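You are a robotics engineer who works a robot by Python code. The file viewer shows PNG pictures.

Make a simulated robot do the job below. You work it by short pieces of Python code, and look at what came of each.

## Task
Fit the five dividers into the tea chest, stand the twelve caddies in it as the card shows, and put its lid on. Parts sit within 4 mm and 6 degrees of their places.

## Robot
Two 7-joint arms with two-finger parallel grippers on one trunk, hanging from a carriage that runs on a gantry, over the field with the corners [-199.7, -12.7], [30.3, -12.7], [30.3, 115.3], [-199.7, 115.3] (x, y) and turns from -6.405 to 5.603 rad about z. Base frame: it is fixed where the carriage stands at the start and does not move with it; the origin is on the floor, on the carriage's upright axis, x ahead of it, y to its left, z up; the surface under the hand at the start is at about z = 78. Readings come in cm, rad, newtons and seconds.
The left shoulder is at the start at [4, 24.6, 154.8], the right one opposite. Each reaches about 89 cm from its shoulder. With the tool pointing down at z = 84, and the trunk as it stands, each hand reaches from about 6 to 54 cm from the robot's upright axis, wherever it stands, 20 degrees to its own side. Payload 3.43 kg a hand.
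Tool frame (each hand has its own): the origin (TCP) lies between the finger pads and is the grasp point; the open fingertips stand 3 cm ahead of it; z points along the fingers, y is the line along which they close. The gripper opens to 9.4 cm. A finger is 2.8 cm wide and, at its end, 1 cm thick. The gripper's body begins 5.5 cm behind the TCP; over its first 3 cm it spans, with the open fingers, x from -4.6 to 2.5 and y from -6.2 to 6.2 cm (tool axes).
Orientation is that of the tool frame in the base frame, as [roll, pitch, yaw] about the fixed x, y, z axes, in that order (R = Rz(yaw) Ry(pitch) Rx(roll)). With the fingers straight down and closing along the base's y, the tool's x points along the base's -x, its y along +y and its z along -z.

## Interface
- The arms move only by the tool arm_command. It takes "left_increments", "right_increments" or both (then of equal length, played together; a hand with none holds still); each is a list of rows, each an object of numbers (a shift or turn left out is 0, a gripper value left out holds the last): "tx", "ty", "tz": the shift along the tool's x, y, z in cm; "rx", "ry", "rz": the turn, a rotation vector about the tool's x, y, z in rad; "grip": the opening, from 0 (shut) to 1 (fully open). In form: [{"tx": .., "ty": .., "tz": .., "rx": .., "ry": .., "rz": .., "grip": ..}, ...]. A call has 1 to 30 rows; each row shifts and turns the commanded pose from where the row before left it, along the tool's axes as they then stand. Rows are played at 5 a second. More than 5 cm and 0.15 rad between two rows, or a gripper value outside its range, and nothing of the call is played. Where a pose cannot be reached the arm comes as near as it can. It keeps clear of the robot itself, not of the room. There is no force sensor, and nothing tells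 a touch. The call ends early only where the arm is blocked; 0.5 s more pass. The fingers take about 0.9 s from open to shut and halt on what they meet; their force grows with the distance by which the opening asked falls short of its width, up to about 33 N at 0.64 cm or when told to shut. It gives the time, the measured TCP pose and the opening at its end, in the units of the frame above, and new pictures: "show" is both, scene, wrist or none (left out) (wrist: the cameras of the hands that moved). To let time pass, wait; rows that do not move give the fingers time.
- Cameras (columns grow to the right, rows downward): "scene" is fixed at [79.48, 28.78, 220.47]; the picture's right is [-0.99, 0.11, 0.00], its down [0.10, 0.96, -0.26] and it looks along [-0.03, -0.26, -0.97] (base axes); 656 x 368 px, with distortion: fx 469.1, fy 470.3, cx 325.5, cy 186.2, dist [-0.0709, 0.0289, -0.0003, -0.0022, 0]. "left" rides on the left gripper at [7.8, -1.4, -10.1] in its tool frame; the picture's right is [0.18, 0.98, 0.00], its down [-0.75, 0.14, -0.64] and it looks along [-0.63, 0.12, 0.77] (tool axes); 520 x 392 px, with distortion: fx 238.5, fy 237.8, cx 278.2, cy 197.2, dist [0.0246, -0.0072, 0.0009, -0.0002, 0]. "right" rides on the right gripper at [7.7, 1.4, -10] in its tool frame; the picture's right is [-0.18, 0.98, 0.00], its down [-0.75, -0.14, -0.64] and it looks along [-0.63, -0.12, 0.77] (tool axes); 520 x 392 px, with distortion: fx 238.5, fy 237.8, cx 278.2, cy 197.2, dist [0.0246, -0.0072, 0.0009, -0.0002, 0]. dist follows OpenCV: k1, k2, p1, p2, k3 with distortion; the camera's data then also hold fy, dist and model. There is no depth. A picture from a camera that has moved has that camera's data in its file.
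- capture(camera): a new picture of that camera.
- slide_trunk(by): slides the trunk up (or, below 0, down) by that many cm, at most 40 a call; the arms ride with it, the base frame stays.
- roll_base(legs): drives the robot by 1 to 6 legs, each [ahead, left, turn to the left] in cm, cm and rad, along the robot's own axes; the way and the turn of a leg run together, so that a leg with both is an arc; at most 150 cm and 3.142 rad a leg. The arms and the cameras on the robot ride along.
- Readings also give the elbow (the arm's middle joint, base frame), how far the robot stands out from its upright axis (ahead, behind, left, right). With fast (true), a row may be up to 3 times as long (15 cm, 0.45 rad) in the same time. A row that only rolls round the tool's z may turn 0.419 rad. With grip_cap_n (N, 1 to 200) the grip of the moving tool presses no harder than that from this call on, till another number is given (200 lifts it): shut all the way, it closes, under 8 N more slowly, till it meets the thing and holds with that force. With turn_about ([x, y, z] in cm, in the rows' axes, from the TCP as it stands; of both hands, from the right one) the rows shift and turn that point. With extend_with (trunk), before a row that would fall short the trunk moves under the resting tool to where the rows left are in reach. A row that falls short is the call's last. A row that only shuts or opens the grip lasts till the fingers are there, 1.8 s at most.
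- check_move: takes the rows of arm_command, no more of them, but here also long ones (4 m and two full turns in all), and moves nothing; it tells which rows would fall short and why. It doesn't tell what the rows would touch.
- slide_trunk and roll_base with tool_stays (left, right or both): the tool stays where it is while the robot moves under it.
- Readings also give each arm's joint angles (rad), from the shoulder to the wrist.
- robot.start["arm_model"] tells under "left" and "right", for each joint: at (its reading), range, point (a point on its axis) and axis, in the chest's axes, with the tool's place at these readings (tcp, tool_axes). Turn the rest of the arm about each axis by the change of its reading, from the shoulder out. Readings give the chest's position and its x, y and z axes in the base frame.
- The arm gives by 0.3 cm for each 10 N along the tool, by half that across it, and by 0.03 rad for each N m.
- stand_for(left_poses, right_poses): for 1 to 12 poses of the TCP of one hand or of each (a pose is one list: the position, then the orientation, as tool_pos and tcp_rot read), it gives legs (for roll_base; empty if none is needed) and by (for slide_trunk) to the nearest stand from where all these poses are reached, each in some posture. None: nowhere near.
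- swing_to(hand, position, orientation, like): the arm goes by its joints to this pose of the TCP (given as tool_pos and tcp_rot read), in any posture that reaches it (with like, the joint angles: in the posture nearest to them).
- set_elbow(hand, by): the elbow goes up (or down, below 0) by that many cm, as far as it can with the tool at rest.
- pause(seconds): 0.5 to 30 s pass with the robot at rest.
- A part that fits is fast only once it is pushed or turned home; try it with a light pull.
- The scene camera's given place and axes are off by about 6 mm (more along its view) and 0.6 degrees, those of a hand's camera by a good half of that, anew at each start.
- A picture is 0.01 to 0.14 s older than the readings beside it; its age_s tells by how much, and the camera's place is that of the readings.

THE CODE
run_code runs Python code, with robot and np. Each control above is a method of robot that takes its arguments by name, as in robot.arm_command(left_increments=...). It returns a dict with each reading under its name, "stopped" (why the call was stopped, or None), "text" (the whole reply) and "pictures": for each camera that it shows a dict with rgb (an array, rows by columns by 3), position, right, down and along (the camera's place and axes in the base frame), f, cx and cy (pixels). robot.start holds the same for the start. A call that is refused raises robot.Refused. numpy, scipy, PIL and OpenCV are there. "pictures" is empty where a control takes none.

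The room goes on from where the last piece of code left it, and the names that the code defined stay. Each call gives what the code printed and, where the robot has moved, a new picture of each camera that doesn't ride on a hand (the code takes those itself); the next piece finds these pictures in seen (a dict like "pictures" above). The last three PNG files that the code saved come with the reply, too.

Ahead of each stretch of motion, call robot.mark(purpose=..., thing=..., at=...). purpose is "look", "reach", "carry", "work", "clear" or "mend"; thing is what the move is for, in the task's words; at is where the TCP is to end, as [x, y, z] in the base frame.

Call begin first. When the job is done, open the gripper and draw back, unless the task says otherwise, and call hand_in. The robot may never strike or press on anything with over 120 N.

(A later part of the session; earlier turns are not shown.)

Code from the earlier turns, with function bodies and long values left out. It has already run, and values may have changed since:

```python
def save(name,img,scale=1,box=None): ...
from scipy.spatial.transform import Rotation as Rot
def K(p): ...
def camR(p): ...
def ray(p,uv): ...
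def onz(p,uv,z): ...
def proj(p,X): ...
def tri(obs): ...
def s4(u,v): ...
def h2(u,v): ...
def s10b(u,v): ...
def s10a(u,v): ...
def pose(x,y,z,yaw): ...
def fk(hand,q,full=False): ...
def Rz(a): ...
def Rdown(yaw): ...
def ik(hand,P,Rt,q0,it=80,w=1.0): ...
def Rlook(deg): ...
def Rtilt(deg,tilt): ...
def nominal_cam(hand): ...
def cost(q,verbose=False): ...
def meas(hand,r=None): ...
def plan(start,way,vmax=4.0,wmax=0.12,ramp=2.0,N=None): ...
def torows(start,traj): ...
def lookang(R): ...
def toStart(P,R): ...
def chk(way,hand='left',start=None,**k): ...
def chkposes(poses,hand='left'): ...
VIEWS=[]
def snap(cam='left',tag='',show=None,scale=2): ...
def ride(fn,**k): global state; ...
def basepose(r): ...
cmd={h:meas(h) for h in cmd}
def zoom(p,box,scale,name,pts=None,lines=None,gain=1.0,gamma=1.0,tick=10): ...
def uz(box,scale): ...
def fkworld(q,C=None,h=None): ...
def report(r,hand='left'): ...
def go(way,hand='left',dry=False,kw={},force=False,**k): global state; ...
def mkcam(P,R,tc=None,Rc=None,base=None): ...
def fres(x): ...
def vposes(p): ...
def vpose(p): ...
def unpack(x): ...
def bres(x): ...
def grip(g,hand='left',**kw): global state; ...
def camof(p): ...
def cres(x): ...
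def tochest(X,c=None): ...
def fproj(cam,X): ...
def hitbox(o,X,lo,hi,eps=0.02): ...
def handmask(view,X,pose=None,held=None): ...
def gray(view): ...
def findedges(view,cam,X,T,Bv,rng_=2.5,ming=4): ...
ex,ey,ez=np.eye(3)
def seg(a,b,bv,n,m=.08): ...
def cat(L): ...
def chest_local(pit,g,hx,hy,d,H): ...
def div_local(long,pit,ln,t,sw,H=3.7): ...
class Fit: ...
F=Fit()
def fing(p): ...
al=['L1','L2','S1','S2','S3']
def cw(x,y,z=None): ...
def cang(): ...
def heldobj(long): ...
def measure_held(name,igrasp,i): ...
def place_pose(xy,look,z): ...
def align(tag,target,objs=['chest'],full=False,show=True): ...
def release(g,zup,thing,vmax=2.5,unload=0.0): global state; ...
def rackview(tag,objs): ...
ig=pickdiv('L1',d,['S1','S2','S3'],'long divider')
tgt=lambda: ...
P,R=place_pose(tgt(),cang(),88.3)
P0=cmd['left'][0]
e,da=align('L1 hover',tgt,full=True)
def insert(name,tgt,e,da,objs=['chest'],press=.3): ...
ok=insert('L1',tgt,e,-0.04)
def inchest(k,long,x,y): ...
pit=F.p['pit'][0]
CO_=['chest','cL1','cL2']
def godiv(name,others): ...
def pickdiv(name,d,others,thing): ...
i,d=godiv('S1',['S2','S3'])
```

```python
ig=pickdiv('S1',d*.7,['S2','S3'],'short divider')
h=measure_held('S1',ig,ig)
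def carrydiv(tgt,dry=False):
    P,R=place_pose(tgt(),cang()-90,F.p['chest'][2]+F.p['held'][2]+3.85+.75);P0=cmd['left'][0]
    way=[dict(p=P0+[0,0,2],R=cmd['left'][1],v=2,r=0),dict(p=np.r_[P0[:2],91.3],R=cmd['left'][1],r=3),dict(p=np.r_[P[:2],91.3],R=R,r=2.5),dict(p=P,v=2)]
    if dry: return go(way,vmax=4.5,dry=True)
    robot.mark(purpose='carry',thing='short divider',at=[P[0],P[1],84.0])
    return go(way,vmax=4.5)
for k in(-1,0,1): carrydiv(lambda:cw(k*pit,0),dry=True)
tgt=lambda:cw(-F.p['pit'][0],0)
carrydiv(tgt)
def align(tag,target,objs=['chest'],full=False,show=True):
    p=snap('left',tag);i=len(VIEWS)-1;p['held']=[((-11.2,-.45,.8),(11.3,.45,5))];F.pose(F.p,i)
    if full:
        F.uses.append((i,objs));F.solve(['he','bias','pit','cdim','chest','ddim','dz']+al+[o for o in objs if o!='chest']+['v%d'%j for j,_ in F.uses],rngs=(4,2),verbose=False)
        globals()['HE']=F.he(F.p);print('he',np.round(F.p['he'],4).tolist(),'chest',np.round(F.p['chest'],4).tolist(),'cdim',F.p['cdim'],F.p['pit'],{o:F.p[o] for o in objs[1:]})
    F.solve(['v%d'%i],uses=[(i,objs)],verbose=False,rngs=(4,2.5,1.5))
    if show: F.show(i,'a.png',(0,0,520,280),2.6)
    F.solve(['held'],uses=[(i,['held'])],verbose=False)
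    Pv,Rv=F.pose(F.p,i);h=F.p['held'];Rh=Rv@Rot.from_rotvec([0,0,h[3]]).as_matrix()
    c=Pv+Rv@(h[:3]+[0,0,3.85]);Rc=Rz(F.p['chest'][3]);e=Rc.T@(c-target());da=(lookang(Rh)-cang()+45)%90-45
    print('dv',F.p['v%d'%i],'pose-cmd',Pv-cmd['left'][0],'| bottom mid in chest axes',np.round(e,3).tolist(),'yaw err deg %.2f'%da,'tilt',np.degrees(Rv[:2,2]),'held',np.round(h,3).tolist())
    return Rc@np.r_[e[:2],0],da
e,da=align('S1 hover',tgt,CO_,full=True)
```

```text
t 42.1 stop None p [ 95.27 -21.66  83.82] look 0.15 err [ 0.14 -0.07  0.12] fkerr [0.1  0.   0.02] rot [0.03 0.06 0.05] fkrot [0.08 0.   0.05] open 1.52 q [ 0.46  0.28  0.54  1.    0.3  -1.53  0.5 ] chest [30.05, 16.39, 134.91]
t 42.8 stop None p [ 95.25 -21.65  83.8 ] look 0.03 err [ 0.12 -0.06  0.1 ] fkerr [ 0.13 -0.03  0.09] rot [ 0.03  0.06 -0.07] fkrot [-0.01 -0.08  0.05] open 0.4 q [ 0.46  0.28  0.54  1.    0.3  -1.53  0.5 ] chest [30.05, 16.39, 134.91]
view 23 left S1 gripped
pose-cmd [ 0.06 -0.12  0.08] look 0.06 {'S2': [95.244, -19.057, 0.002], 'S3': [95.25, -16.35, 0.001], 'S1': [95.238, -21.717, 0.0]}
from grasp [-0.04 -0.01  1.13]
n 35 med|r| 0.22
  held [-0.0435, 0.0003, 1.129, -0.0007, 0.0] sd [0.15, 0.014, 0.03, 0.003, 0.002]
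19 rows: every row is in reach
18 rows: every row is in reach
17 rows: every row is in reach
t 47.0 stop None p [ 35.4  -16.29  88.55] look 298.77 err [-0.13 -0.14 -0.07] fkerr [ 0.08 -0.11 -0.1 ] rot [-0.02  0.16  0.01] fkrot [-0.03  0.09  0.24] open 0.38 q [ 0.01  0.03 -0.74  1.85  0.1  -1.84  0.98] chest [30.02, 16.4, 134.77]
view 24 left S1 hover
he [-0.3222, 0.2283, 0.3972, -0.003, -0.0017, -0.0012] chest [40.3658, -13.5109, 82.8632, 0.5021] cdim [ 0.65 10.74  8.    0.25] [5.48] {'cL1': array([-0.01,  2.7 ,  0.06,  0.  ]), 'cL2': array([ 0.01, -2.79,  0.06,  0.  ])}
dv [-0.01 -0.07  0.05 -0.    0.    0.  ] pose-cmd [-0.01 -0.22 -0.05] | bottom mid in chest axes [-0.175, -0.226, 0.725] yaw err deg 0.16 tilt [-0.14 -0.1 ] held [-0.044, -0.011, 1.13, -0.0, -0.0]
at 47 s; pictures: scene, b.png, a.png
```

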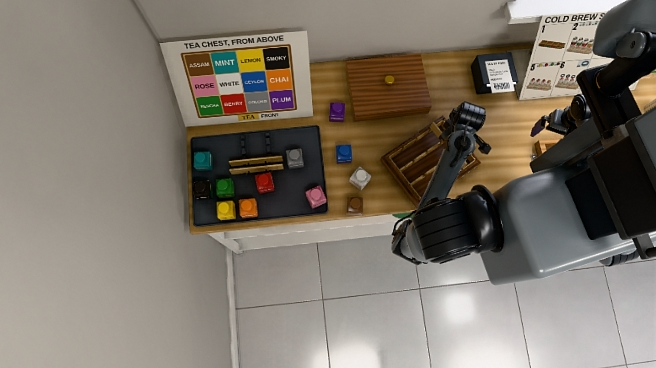

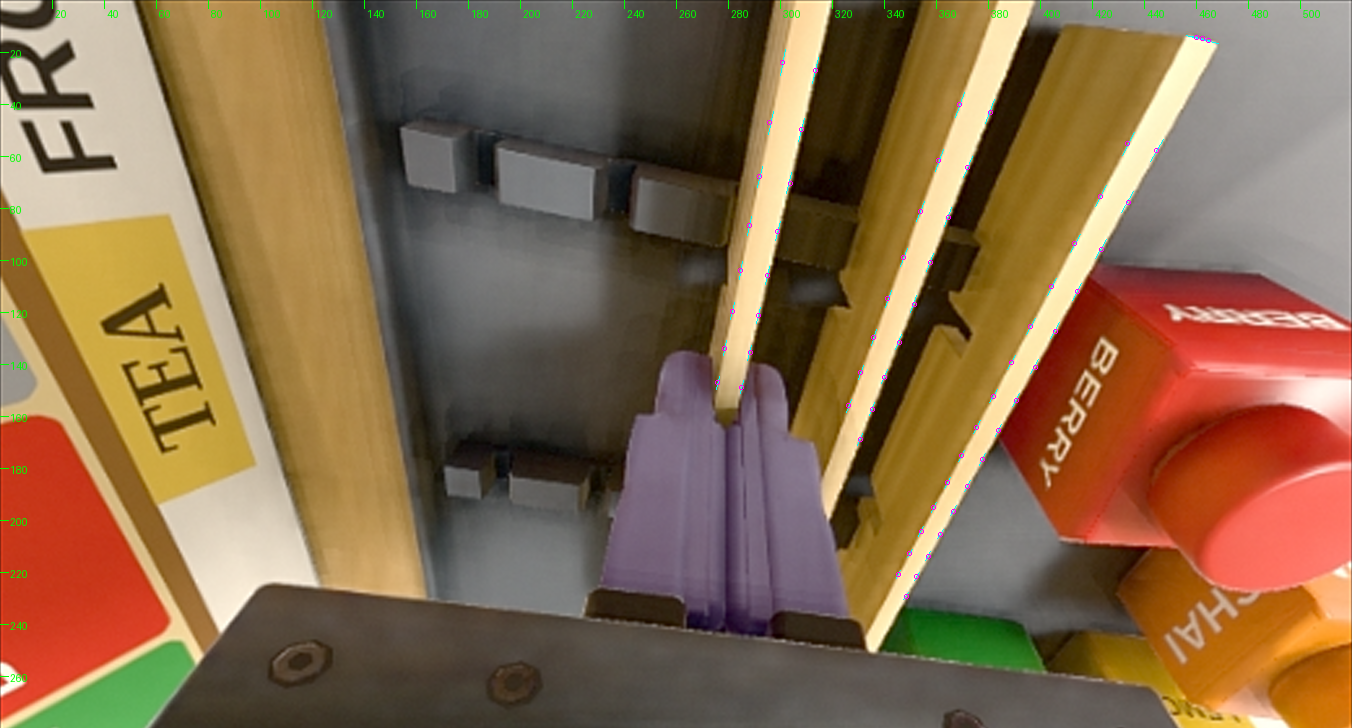

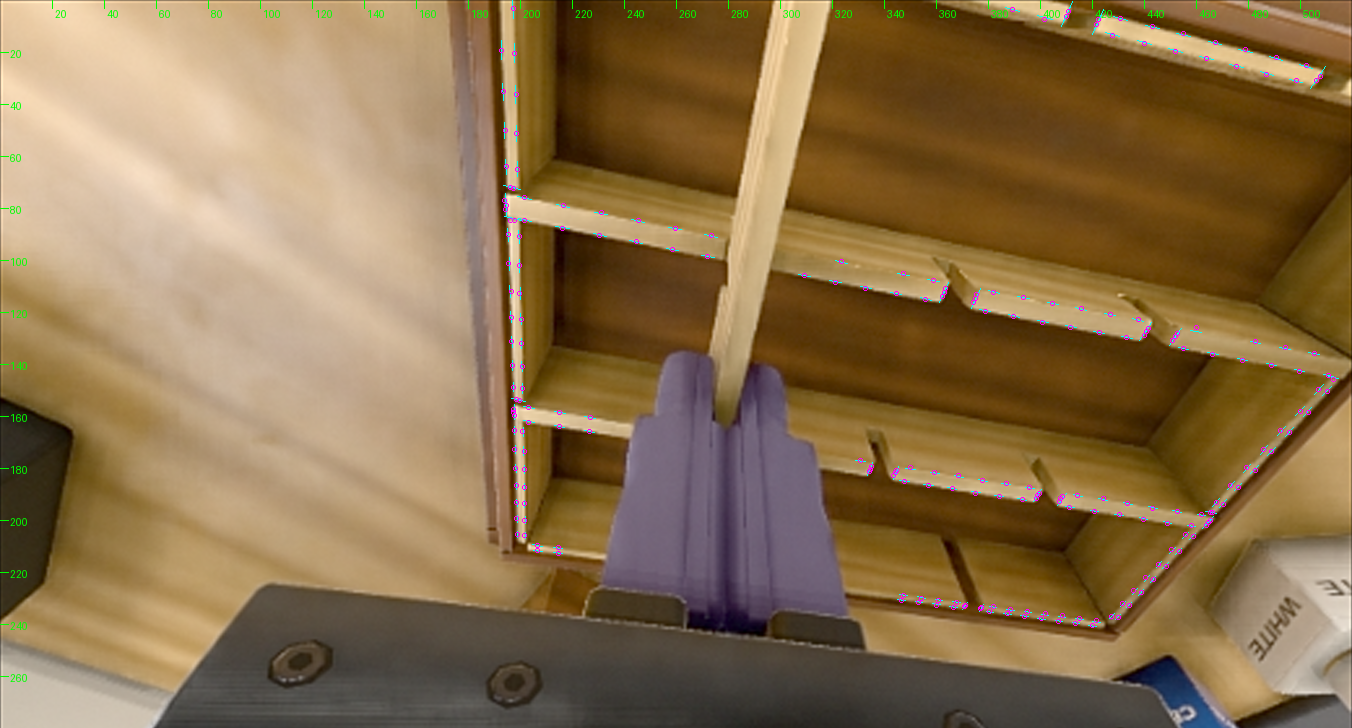

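```python
def insert(name,tgt,e,da,objs=['chest'],press=.3):
    h0=F.p['held'].copy();P0,R0_=cmd['left'];P1=P0-e;R1=Rz(-np.radians(da))@R0_
    zseat=F.p['chest'][2]+.07+h0[2];zin=zseat+3.8-.6
    go([dict(p=P1+[0,0,-.15],R=R1,r=.1,v=.25),dict(p=np.r_[P1[:2],zin])],vmax=.5,ramp=1)
    e,da=align(name+' entered',tgt,objs);i=len(VIEWS)-1
    dh=F.p['held']-h0;dz=F.pose(F.p,i)[0][2]-zin;print('held change',np.round(dh,3).tolist(),'dz',dz)
    if np.abs(dh[:3]).max()>.05 or dz>.2 or np.abs(e).max()>.15: print('STOP');return False
    P2=P1-e*.7
    go([dict(p=np.r_[P2[:2],zin-.8],v=1,r=0),dict(p=np.r_[P2[:2],zseat+.5],v=1.1,r=0),dict(p=np.r_[P2[:2],zseat-press],v=.5)],ramp=1)
    e,da=align(name+' seated',tgt,objs);i=len(VIEWS)-1
    dh=F.p['held']-h0;dz=F.pose(F.p,i)[0][2]-zseat;print('held change',np.round(dh,3).tolist(),'above seat',dz)
    return abs(dz)<.15 and np.abs(dh[:3]).max()<.08
ok=insert('S1',tgt,e*.93,da*.8,CO_);print(ok)
```

```text
t 48.3 stop None p [ 35.59 -16.04  87.24] look 298.54 err [ 0.02 -0.15 -0.02] fkerr [ 0.1  -0.11  0.12] rot [ 0.03  0.19 -0.09] fkrot [-0.02  0.23  0.05] open 0.38 q [-0.01  0.04 -0.74  1.84  0.1  -1.81  0.97] chest [30.01, 16.4, 134.77]
view 25 left S1 entered
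dv [-0.    0.02  0.05 -0.    0.    0.  ] pose-cmd [ 0.04 -0.16  0.06] | bottom mid in chest axes [0.057, 0.027, -0.519] yaw err deg -0.05 tilt [-0.3  -0.06] held [-0.044, -0.013, 1.131, -0.001, -0.0]
held change [-0.0, -0.003, 0.001, -0.001, -0.0] dz 0.061902464900498444
t 49.7 stop None p [ 35.52 -16.06  84.09] look 298.54 err [-0.03 -0.13  0.33] fkerr [ 0.07 -0.13  0.34] rot [-0.02  0.03 -0.09] fkrot [-0.18  0.07 -0.08] open 0.38 q [-0.02  0.04 -0.74  1.76  0.1  -1.72  0.96] chest [30.04, 16.41, 134.79]
view 26 left S1 seated
dv [ 0.   -0.07 -0.02 -0.    0.   -0.  ] pose-cmd [ 0.05 -0.17  0.24] | bottom mid in chest axes [0.029, -0.01, -3.836] yaw err deg -0.05 tilt [-0.12 -0.06] held [-0.044, -0.013, 1.13, -0.003, 0.0]
held change [-0.0, -0.002, -0.001, -0.002, 0.0] above seat -0.05693912162352888
True
at 50 s; pictures: scene, a.png
```

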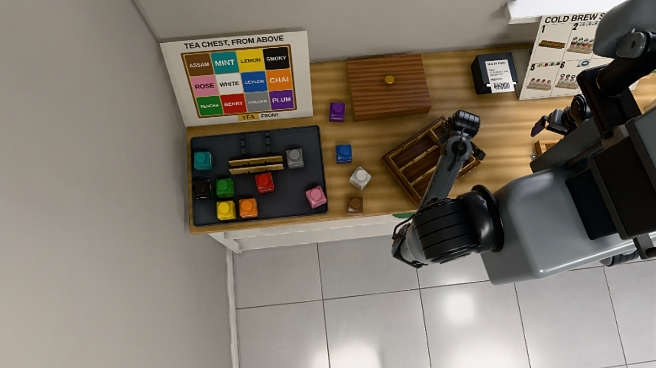

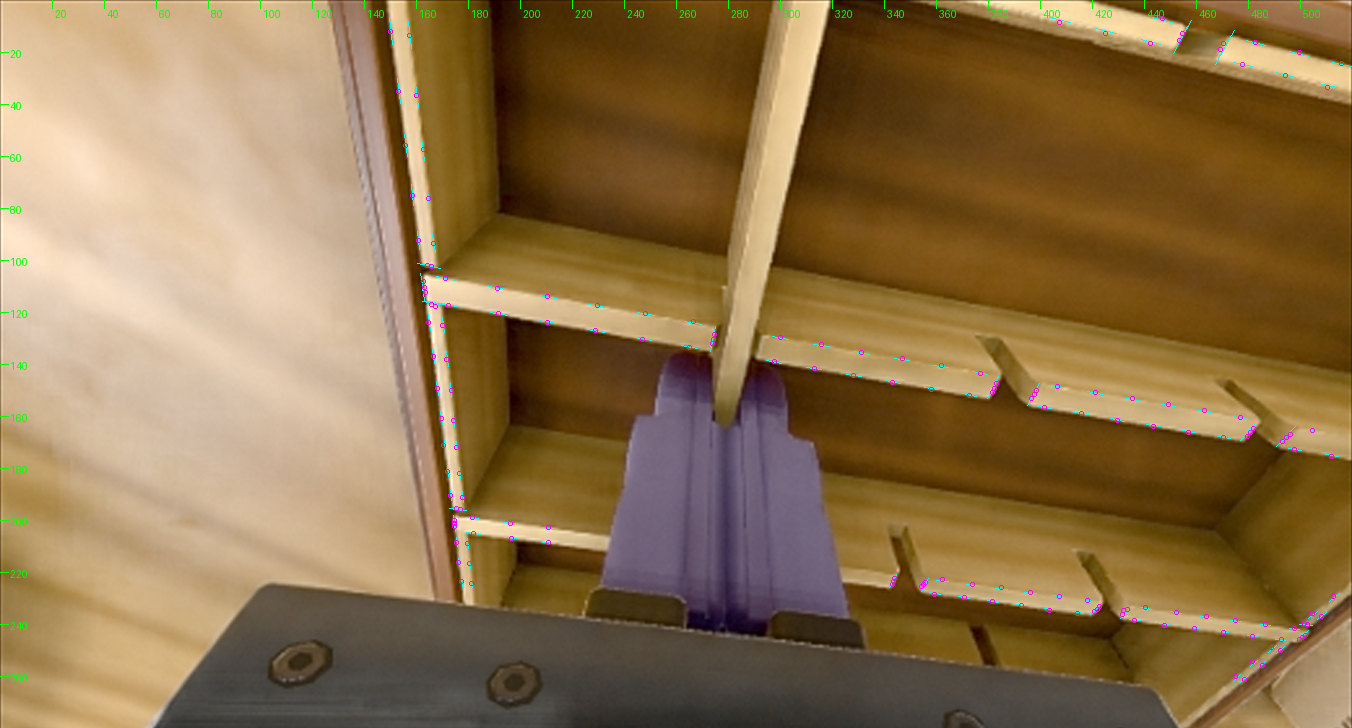

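```python
release(1.5,89.5,'short divider',unload=.2)
inchest('cS1',False,-pit,0);CO_=CO_+['cS1']
p=snap('left','after S1');i=len(VIEWS)-1;F.pose(F.p,i);F.solve(['v%d'%i,'cL1','cL2','cS1'],uses=[(i,CO_)])
u26=uz((0,0),2.6)
c22,c23=F.cam(F.p,22),F.cam(F.p,23)
Bk=[tri([(c22,u26(*a_)),(c23,u26(*b_))]) for a_,b_ in[((551,170),(498,151)),((631,181),(597,167)),((626,225),(593,220)),((551,214),(499,205))]]
for b_ in Bk: print(b_)
Bk=np.array([b_[0] for b_ in Bk]);F.add('blk',[Bk[:2,0].mean(),Bk[2:,0].mean(),Bk[:,2].mean(),Bk[[0,3],1].mean(),Bk[[1,2],1].mean()],[.3]*5)
def blk(p,i):
    x0,x1,z,y0,y1=p['blk'];L=[]
    for (a_,b_) in[(y0,y1),(y0+2.7,y1+2.7),(y0-1.7,y1-2.7)]:
        L+=[seg((x0,a_,z),(x0,b_,z),ex,6,.15),seg((x1,a_,z),(x1,b_,z),-ex,6,.15)]
    L+=[seg((x0,y0,z),(x1,y0,z),ey,4,.2),seg((x0,y1,z),(x1,y1,z),-ey,4,.2)]
    return cat(L),[],np.zeros(3),np.eye(3)
F.objs['blk']=blk
F.solve(['blk','v22','v23','v16','v17'],uses=[(22,['blk','S1','S2','S3']),(23,['blk','S1','S2','S3']),(16,['blk','L1','S1','S2','S3']),(17,['blk','L1','S1','S2','S3'])])
def rackview(tag,objs):
    p=snap('left',tag);i=len(VIEWS)-1;F.pose(F.p,i)
    for k in objs: F.prior[k]=(F.p[k].copy(),np.array([.02,.03,.003]))
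    F.solve(['v%d'%i]+objs,uses=[(i,objs+['blk'])],verbose=False,rngs=(4,2,1.5));Pv,Rv=F.pose(F.p,i)
    print('dv',F.p['v%d'%i][:3],'pose-cmd',Pv-cmd['left'][0],'look %.2f'%lookang(Rv),{k:np.round(F.p[k],3).tolist() for k in objs});F.show(i,'b.png',(0,0,520,280),2.6);return i,Pv-cmd['left'][0]
i,d=godiv('S2',['S3'])
```

```text
t 51.6 stop None p [ 35.57 -15.91  89.4 ] look 298.49 err [ 0.02  0.02 -0.1 ] fkerr [0.1  0.08 0.01] rot [-0.02  0.03 -0.15] fkrot [-0.01  0.04 -0.04] open 1.48 q [ 0.01  0.04 -0.75  1.89  0.11 -1.87  0.97] chest [30.03, 16.41, 134.77]
view 27 left after S1
n 295 med|r| 0.3
  v27 [-0.0595, -0.0745, 0.0753, -0.0025, 0.0013, -0.0005] sd 
  cL1 [0.0301, 2.6999, 0.0731, 0.0002] sd [0.011, 0.008, 0.019, 0.001]
  cL2 [0.0253, -2.7932, 0.0574, 0.0007] sd [0.014, 0.017, 0.023, 0.001]
  cS1 [-5.4488, -0.0001, 0.0304, -0.0018] sd [0.011, 0.06, 0.05, 0.002]
(array([ 90.75, -26.61,  80.17]), [0.03, 0.03])
(array([ 90.38, -24.62,  81.3 ]), [0.06, 0.06])
(array([ 91.21, -24.62,  81.58]), [0.02, 0.02])
(array([ 91.54, -26.48,  80.73]), [0.01, 0.01])
n 564 med|r| 0.35
  blk [90.6251, 91.5339, 80.5956, -26.5412, -24.8292] sd [0.014, 0.018, 0.063, 0.015, 0.012]
  v22 [0.0277, -0.0483, 0.0373, -0.0015, -0.0002, 0.0025] sd 
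  v23 [-0.0544, -0.121, 0.0605, 0.0004, 0.0002, -0.0003] sd 
  v16 [-0.0466, -0.0056, -0.0194, 0.0008, 0.0009, -0.0003] sd 
  v17 [0.019, -0.1468, 0.1532, -0.0062, -0.0002, -0.0005] sd 
t 55.3 stop None p [ 94.23 -19.01  87.18] look 359.79 err [ 0.18  0.04 -0.12] fkerr [0.13 0.01 0.05] rot [ 0.09  0.11 -0.31] fkrot [ 0.13 -0.01 -0.28] open 1.48 q [ 0.35  0.27  0.53  1.24  0.34 -1.69  0.47] chest [30.02, 16.41, 134.77]
view 28 left above S2
dv [-0.04 -0.16  0.08] pose-cmd [ 0.1  -0.11  0.05] look 359.79 {'S2': [95.25, -19.134, 0.001], 'S3': [95.236, -16.406, 0.002]}
at 55 s; pictures: scene, b.png
```

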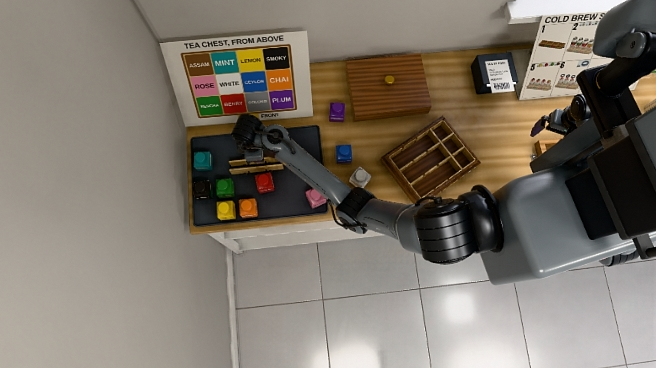

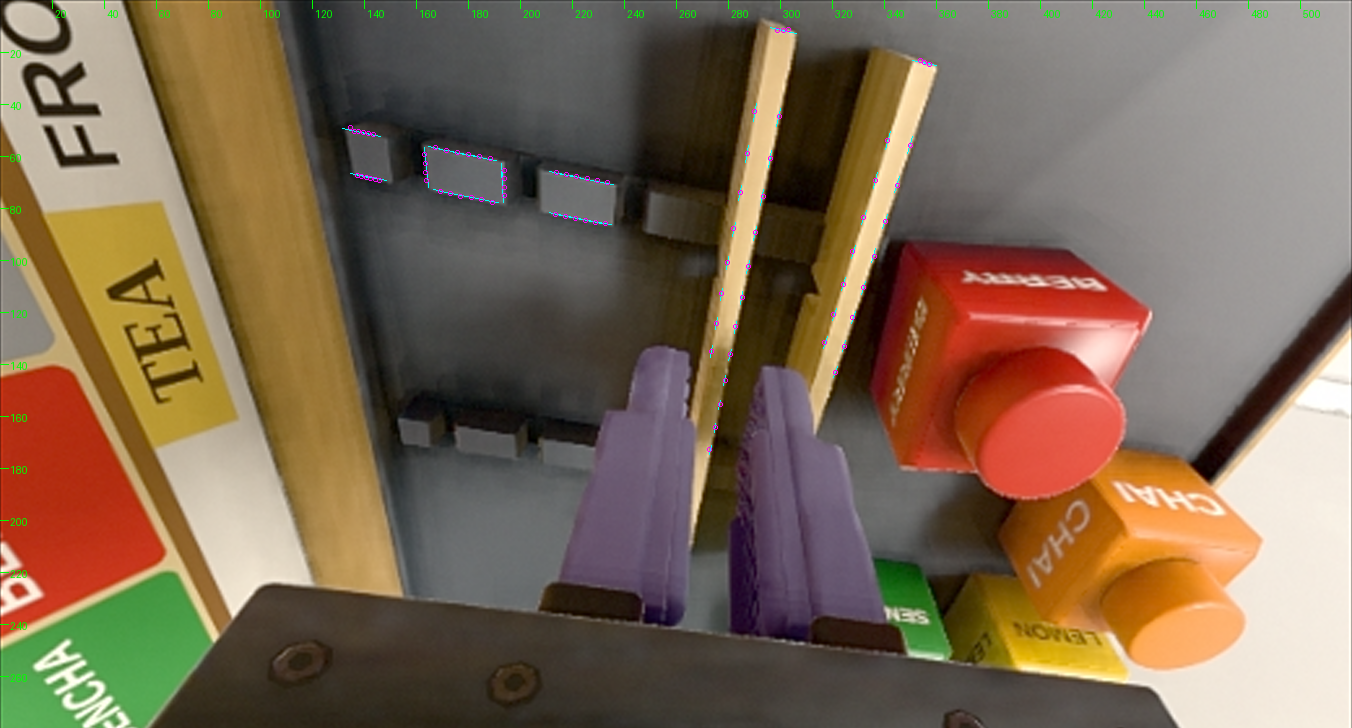

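```python
F.p['S2']=np.array([95.245,-19.057,.001]);F.p['S3']=np.array([95.245,-16.352,.001]);F.p['S1']=np.array([95.24,-21.74,.0])
for k in('v22','v23','v28'): F.p[k]=np.zeros(6)
F.solve(['v22','v23','v28'],uses=[(22,['S1','S2','S3']),(23,['S1','S2','S3']),(28,['S2','S3'])],rngs=(4,2))
F.solve(['blk'],uses=[(22,['blk']),(23,['blk']),(28,['blk'])],rngs=(5,4,2))
F.solve(['blk','v22','v23','v28'],uses=[(22,['blk','S1','S2','S3']),(23,['blk','S1','S2','S3']),(28,['blk','S2','S3'])],rngs=(2,1.5))
d=F.pose(F.p,28)[0]-cmd['left'][0];print(d)
ig=pickdiv('S2',d*.7,['S3'],'short divider')
h=measure_held('S2',ig,ig)
tgt=lambda:cw(0,-.02)
BIAS=np.array([0.02,-.15,0])
def carrydiv(tgt):
    P,R=place_pose(tgt(),cang()-90,F.p['chest'][2]+F.p['held'][2]+3.85+.75);P0=cmd['left'][0];P=P-BIAS
    way=[dict(p=P0+[0,0,2],R=cmd['left'][1],v=2,r=0),dict(p=np.r_[P0[:2],91.3],R=cmd['left'][1],r=3),dict(p=np.r_[P[:2],91.3],R=R,r=2.5),dict(p=P,v=2)]
    robot.mark(purpose='carry',thing='short divider',at=[P[0],P[1],84.0])
    return go(way,vmax=4.5)
carrydiv(tgt)
e,da=align('S2 hover',tgt,CO_)
```

```text
n 209 med|r| 0.28
  v22 [0.0137, -0.0363, -0.0407, -0.0, -0.0003, 0.0006] sd 
  v23 [-0.0477, -0.1109, 0.0432, -0.0003, 0.0003, -0.0002] sd 
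  v28 [-0.0347, -0.0678, -0.0089, -0.0001, 0.0, 0.0001] sd 
n 145 med|r| 0.68
  blk [90.7646, 91.7162, 79.9407, -26.6825, -24.871] sd [0.028, 0.035, 0.119, 0.043, 0.026]
n 341 med|r| 0.33
  blk [90.7291, 91.6721, 80.0724, -26.6376, -24.8564] sd [0.035, 0.043, 0.142, 0.042, 0.026]
  v22 [0.0239, -0.0345, -0.0041, -0.0019, -0.0004, 0.0019] sd 
  v23 [-0.0527, -0.1041, 0.0035, 0.0031, 0.0002, -0.0005] sd 
  v28 [-0.0387, -0.0762, 0.0129, -0.0002, 0.0001, -0.0009] sd 
[ 0.1  -0.03 -0.02]
t 56.5 stop None p [ 95.02 -19.29  83.48] look 359.79 err [-0.15 -0.25 -0.22] fkerr [-0.12 -0.19 -0.14] rot [ 0.21  0.11 -0.31] fkrot [ 0.13 -0.05 -0.33] open 1.48 q [ 0.39  0.27  0.57  1.09  0.31 -1.56  0.46] chest [30.03, 16.4, 134.77]
t 57.3 stop None p [ 95.02 -19.31  83.49] look 0.26 err [-0.15 -0.27 -0.21] fkerr [-0.1  -0.16 -0.14] rot [ 0.15 -0.06  0.16] fkrot [ 0.13 -0.06  0.19] open 0.4 q [ 0.39  0.27  0.57  1.09  0.32 -1.56  0.46] chest [30.03, 16.4, 134.77]
view 29 left S2 gripped
dv [-0.04  0.05  0.  ] pose-cmd [-0.14 -0.11 -0.18] look 0.12 {'S3': [95.25, -16.358, 0.001], 'S2': [95.245, -19.139, 0.001]}
from grasp [-0.21  0.01  0.88]
n 33 med|r| 0.29
  held [-0.214, 0.0043, 0.8793, 0.0015, 0.0001] sd [0.15, 0.016, 0.03, 0.003, 0.002]
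t 61.2 stop None p [ 40.17 -13.47  88.3 ] look 298.95 err [-0.08 -0.28 -0.04] fkerr [-0.05 -0.23 -0.1 ] rot [ 0.02 -0.03  0.09] fkrot [ 0.09 -0.09  0.14] open 0.4 q [-0.11  0.1  -0.65  1.99  0.06 -1.84  0.93] chest [30.02, 16.39, 134.83]
view 30 left S2 hover
dv [-0.01 -0.12  0.06 -0.    0.   -0.  ] pose-cmd [-0.09 -0.35  0.01] | bottom mid in chest axes [-0.207, -0.117, 0.756] yaw err deg 0.10 tilt [-0.04  0.01] held [-0.214, -0.007, 0.88, -0.0, 0.0]
at 61 s; pictures: scene, b.png, a.png
```

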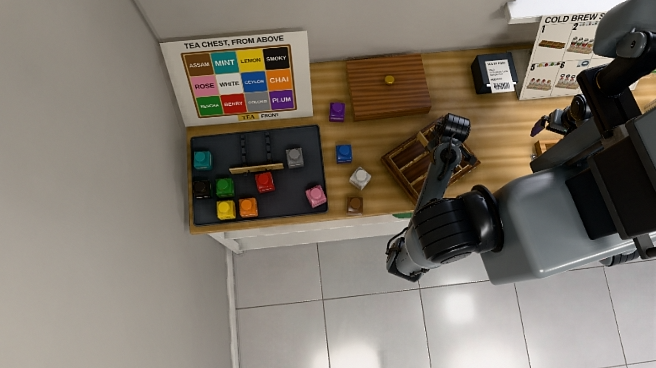

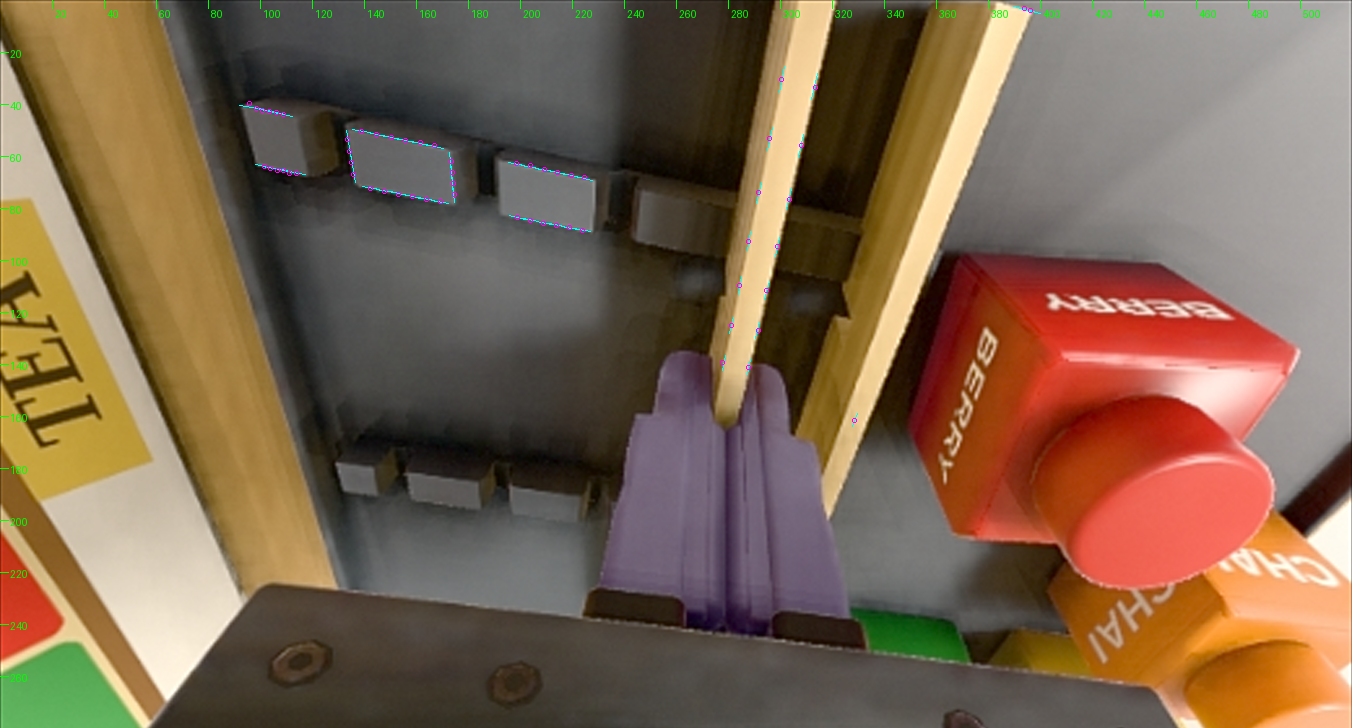

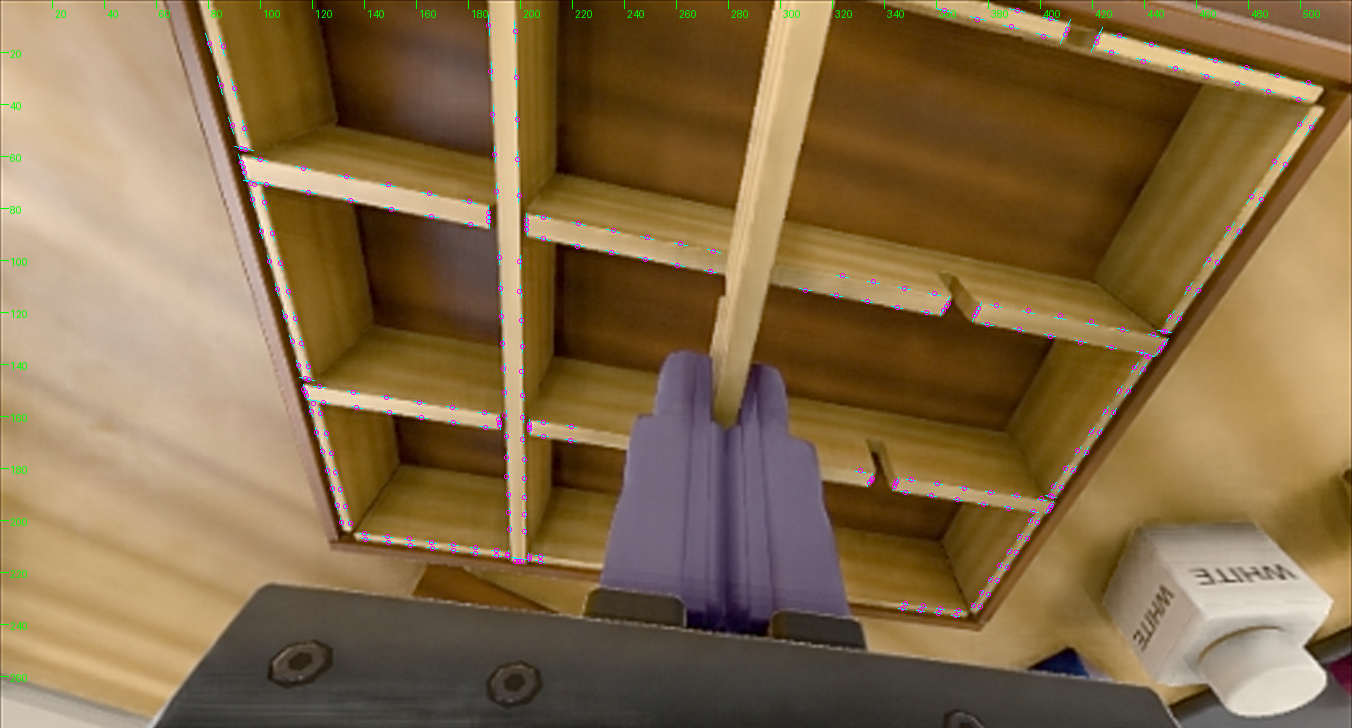

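```python
ok=insert('S2',tgt,e*.9,da*.8,CO_);print(ok)
```

```text
t 62.5 stop None p [ 40.19 -13.18  87.39] look 299.12 err [-0.17 -0.17  0.38] fkerr [-0.02 -0.15  0.31] rot [-0.54 -0.33  0.34] fkrot [-0.57 -0.36  0.39] open 0.41 q [-0.12  0.12 -0.66  1.98  0.06 -1.8   0.95] chest [30.02, 16.4, 134.84]
view 31 left S2 entered
dv [ 0.03 -0.05  0.05 -0.    0.   -0.  ] pose-cmd [-0.02 -0.19  0.39] | bottom mid in chest axes [0.111, 0.027, -0.192] yaw err deg 0.38 tilt [ 0.25 -0.68] held [-0.214, -0.009, 0.881, -0.002, -0.0]
held change [-0.0, -0.002, 0.001, -0.002, -0.0] dz 0.3858917745558017
STOP
False
at 63 s; pictures: scene, a.png
```

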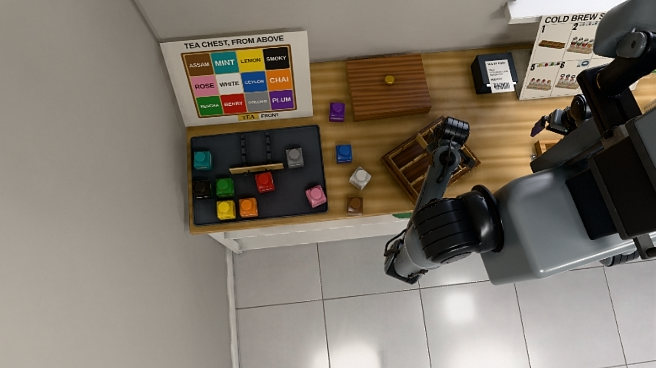

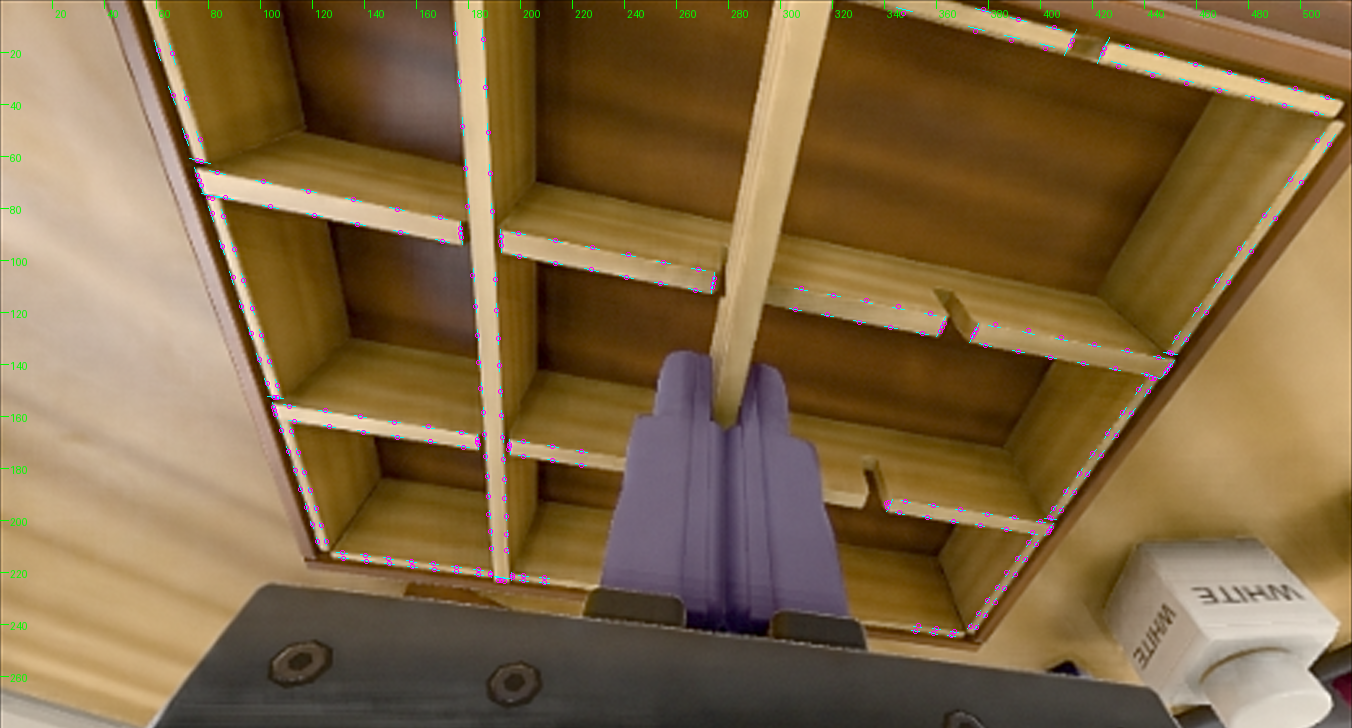

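```python
robot.mark(purpose='mend',thing='short divider',at=cw(0,0,83.8).tolist())
P0,R0_=cmd['left'];sh=Rz(F.p['chest'][3])@np.array([-.1,0,0])
go([dict(p=P0+[0,0,.65],r=.15),dict(p=P0+sh+[0,0,.7],R=Rz(np.radians(-.12))@R0_)],vmax=.5,ramp=1)
e,da=align('S2 eased',tgt,CO_)
```

```text
t 63.3 stop None p [ 40.39 -13.03  87.69] look 298.60 err [ 0.12  0.03 -0.02] fkerr [ 0.07  0.01 -0.01] rot [ 0.03  0.19 -0.05] fkrot [0.01 0.12 0.06] open 0.42 q [-0.13  0.11 -0.65  1.99  0.06 -1.82  0.93] chest [30.03, 16.39, 134.83]
view 32 left S2 eased
dv [-0.03 -0.07 -0.01 -0.    0.    0.  ] pose-cmd [ 0.07 -0.05 -0.08] | bottom mid in chest axes [0.143, 0.174, 0.036] yaw err deg 0.14 tilt [-0.3  -0.07] held [-0.214, -0.003, 0.881, -0.005, -0.0]
at 63 s; pictures: scene, a.png
```

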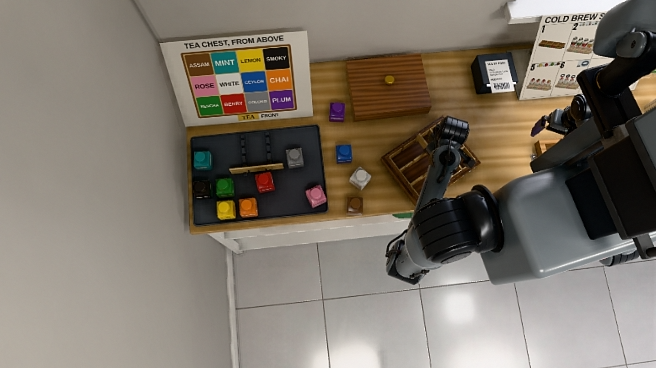

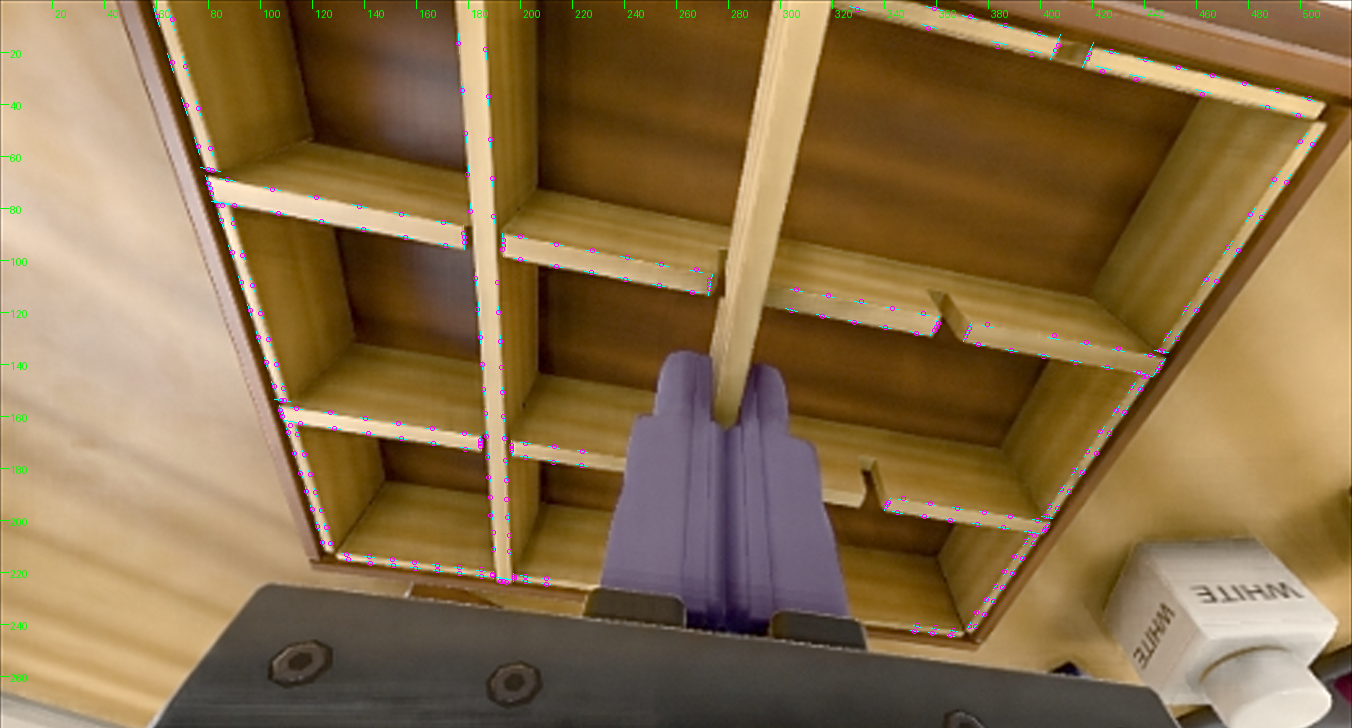

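```python
F.p['held'][3]=0;F.prior['held'][0][3]=0;F.prior['held'][1][3]=.0007
P0,R0_=cmd['left'];sh=Rz(F.p['chest'][3])@np.array([-.08,-.1,0])
go([dict(p=P0+sh+[0,0,-.05],R=Rz(np.radians(.05))@R0_,r=.03,v=.12),dict(p=P0+sh+[0,0,-.55])],vmax=.3,ramp=1)
e,da=align('S2 entering',tgt,CO_)
```

```text
t 64.4 stop None p [ 40.36 -13.27  87.24] look 298.49 err [ 0.11 -0.08  0.08] fkerr [0.09 0.01 0.03] rot [-0.07  0.13 -0.22] fkrot [ 0.1   0.04 -0.13] open 0.42 q [-0.13  0.11 -0.64  1.97  0.06 -1.8   0.92] chest [30.03, 16.38, 134.83]
view 33 left S2 entering
dv [-0.04 -0.09  0.07 -0.    0.   -0.  ] pose-cmd [ 0.06 -0.12  0.13] | bottom mid in chest axes [0.012, 0.013, -0.303] yaw err deg -0.28 tilt [-0.21 -0.13] held [-0.214, -0.019, 0.881, -0.0, -0.0]
at 64 s; pictures: scene, a.png
```

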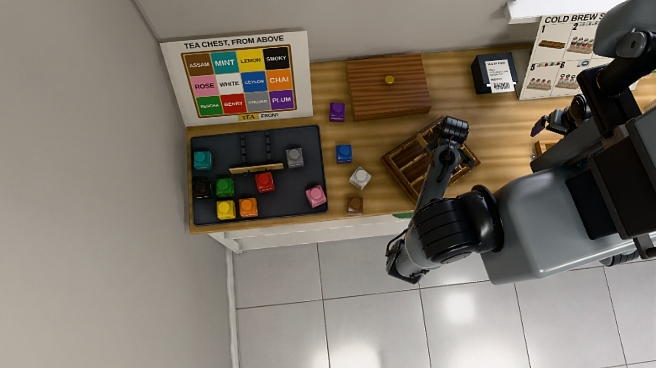

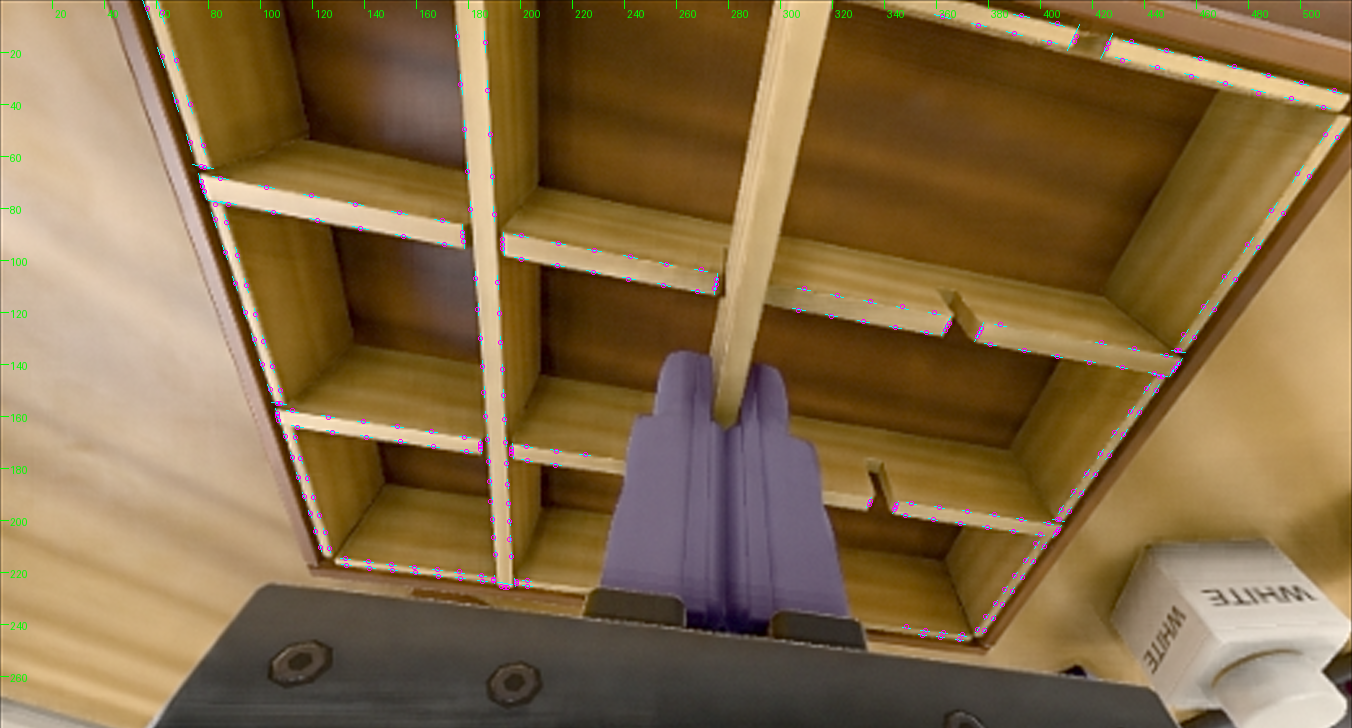

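```python
robot.mark(purpose='carry',thing='short divider',at=cw(0,0,83.8).tolist())
P0,R0_=cmd['left'];zseat=F.p['chest'][2]+.07+F.p['held'][2]
r=go([dict(p=P0+[0,0,-.8],R=Rz(np.radians(.15))@R0_)],vmax=.6,ramp=1)
if fkworld(r['left_joint angles'])[0][2]-cmd['left'][0][2]<.3:
    go([dict(p=np.r_[P0[:2],zseat+.5],v=1.1,r=0),dict(p=np.r_[P0[:2],zseat-.3],v=.5)],ramp=1)
e,da=align('S2 seated',tgt,CO_);print(F.pose(F.p,len(VIEWS)-1)[0][2]-zseat)
```

```text
t 65.2 stop None p [ 40.37 -13.2   86.41] look 298.49 err [ 0.12 -0.01  0.05] fkerr [ 0.04 -0.11  0.12] rot [-0.04  0.08 -0.37] fkrot [-0.07  0.11 -0.15] open 0.42 q [-0.13  0.11 -0.64  1.95  0.06 -1.78  0.92] chest [30.03, 16.38, 134.83]
t 66.5 stop None p [ 40.34 -13.28  83.76] look 298.60 err [ 0.09 -0.09  0.25] fkerr [-0.08  0.03  0.2 ] rot [ 0.36  0.3  -0.25] fkrot [ 0.4   0.38 -0.3 ] open 0.42 q [-0.14  0.1  -0.64  1.88  0.06 -1.71  0.91] chest [30.05, 16.35, 134.85]
view 34 left S2 seated
dv [ 0.03 -0.06  0.08 -0.    0.   -0.  ] pose-cmd [ 0.03 -0.1   0.27] | bottom mid in chest axes [-0.014, 0.07, -3.808] yaw err deg -0.24 tilt [-0.39  0.17] held [-0.214, -0.02, 0.879, -0.0, -0.0]
-0.029143540440458082
at 66 s; pictures: scene, a.png
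```

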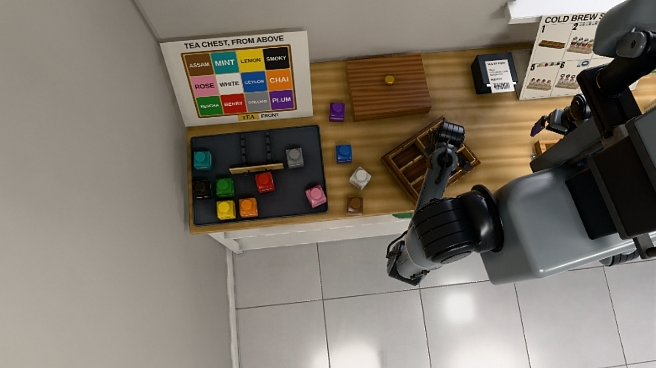

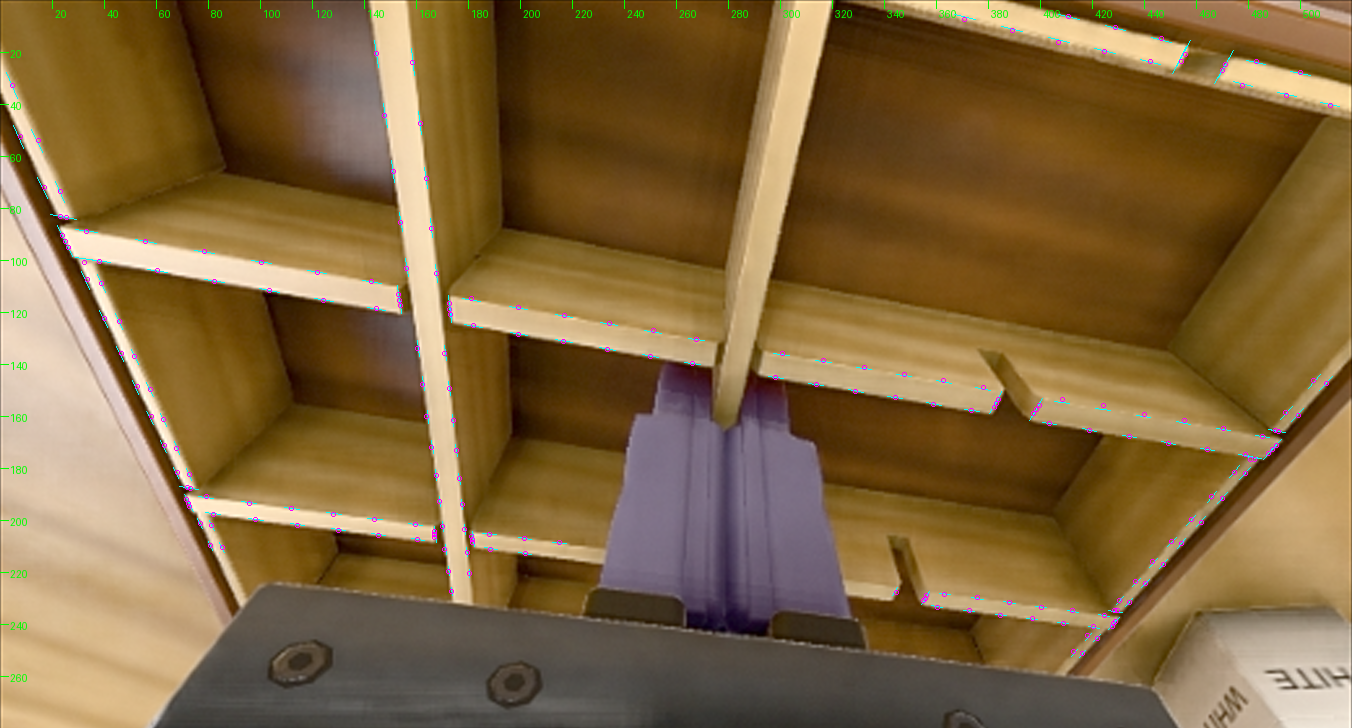

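```python
release(1.3,89.5,'short divider',unload=.2)
inchest('cS2',False,0,0);CO_=CO_+['cS2']
p=snap('left','after S2');i=len(VIEWS)-1;F.pose(F.p,i);F.solve(['v%d'%i,'cL1','cL2','cS1','cS2'],uses=[(i,CO_)],rngs=(4,2,1.5))
zoom(VIEWS[29],(340,85,510,235),7,'a.png',gamma=.8);zoom(VIEWS[22],(355,90,500,210),8,'b.png',gamma=.8)
```

```text
t 68.3 stop None p [ 40.24 -13.31  89.46] look 298.72 err [-0.01 -0.12 -0.04] fkerr [-0.11 -0.1  -0.  ] rot [-0.08 -0.08 -0.14] fkrot [-0.15 -0.11 -0.16] open 1.31 q [-0.1   0.11 -0.66  2.02  0.07 -1.87  0.93] chest [30.03, 16.38, 134.83]
view 35 left after S2
n 351 med|r| 0.34
  v35 [-0.0599, -0.0137, 0.0105, -0.0019, 0.0012, -0.0017] sd 
  cL1 [0.0169, 2.7172, 0.0919, 0.0009] sd [0.01, 0.009, 0.019, 0.001]
  cL2 [0.0097, -2.7795, 0.0647, 0.0012] sd [0.01, 0.015, 0.019, 0.001]
  cS1 [-5.4667, -0.0432, 0.0418, -0.0024] sd [0.014, 0.058, 0.045, 0.001]
  cS2 [-0.01, 0.0, 0.0298, -0.0007] sd [0.012, 0.06, 0.049, 0.002]
at 68 s; pictures: scene, a.png, b.png
```

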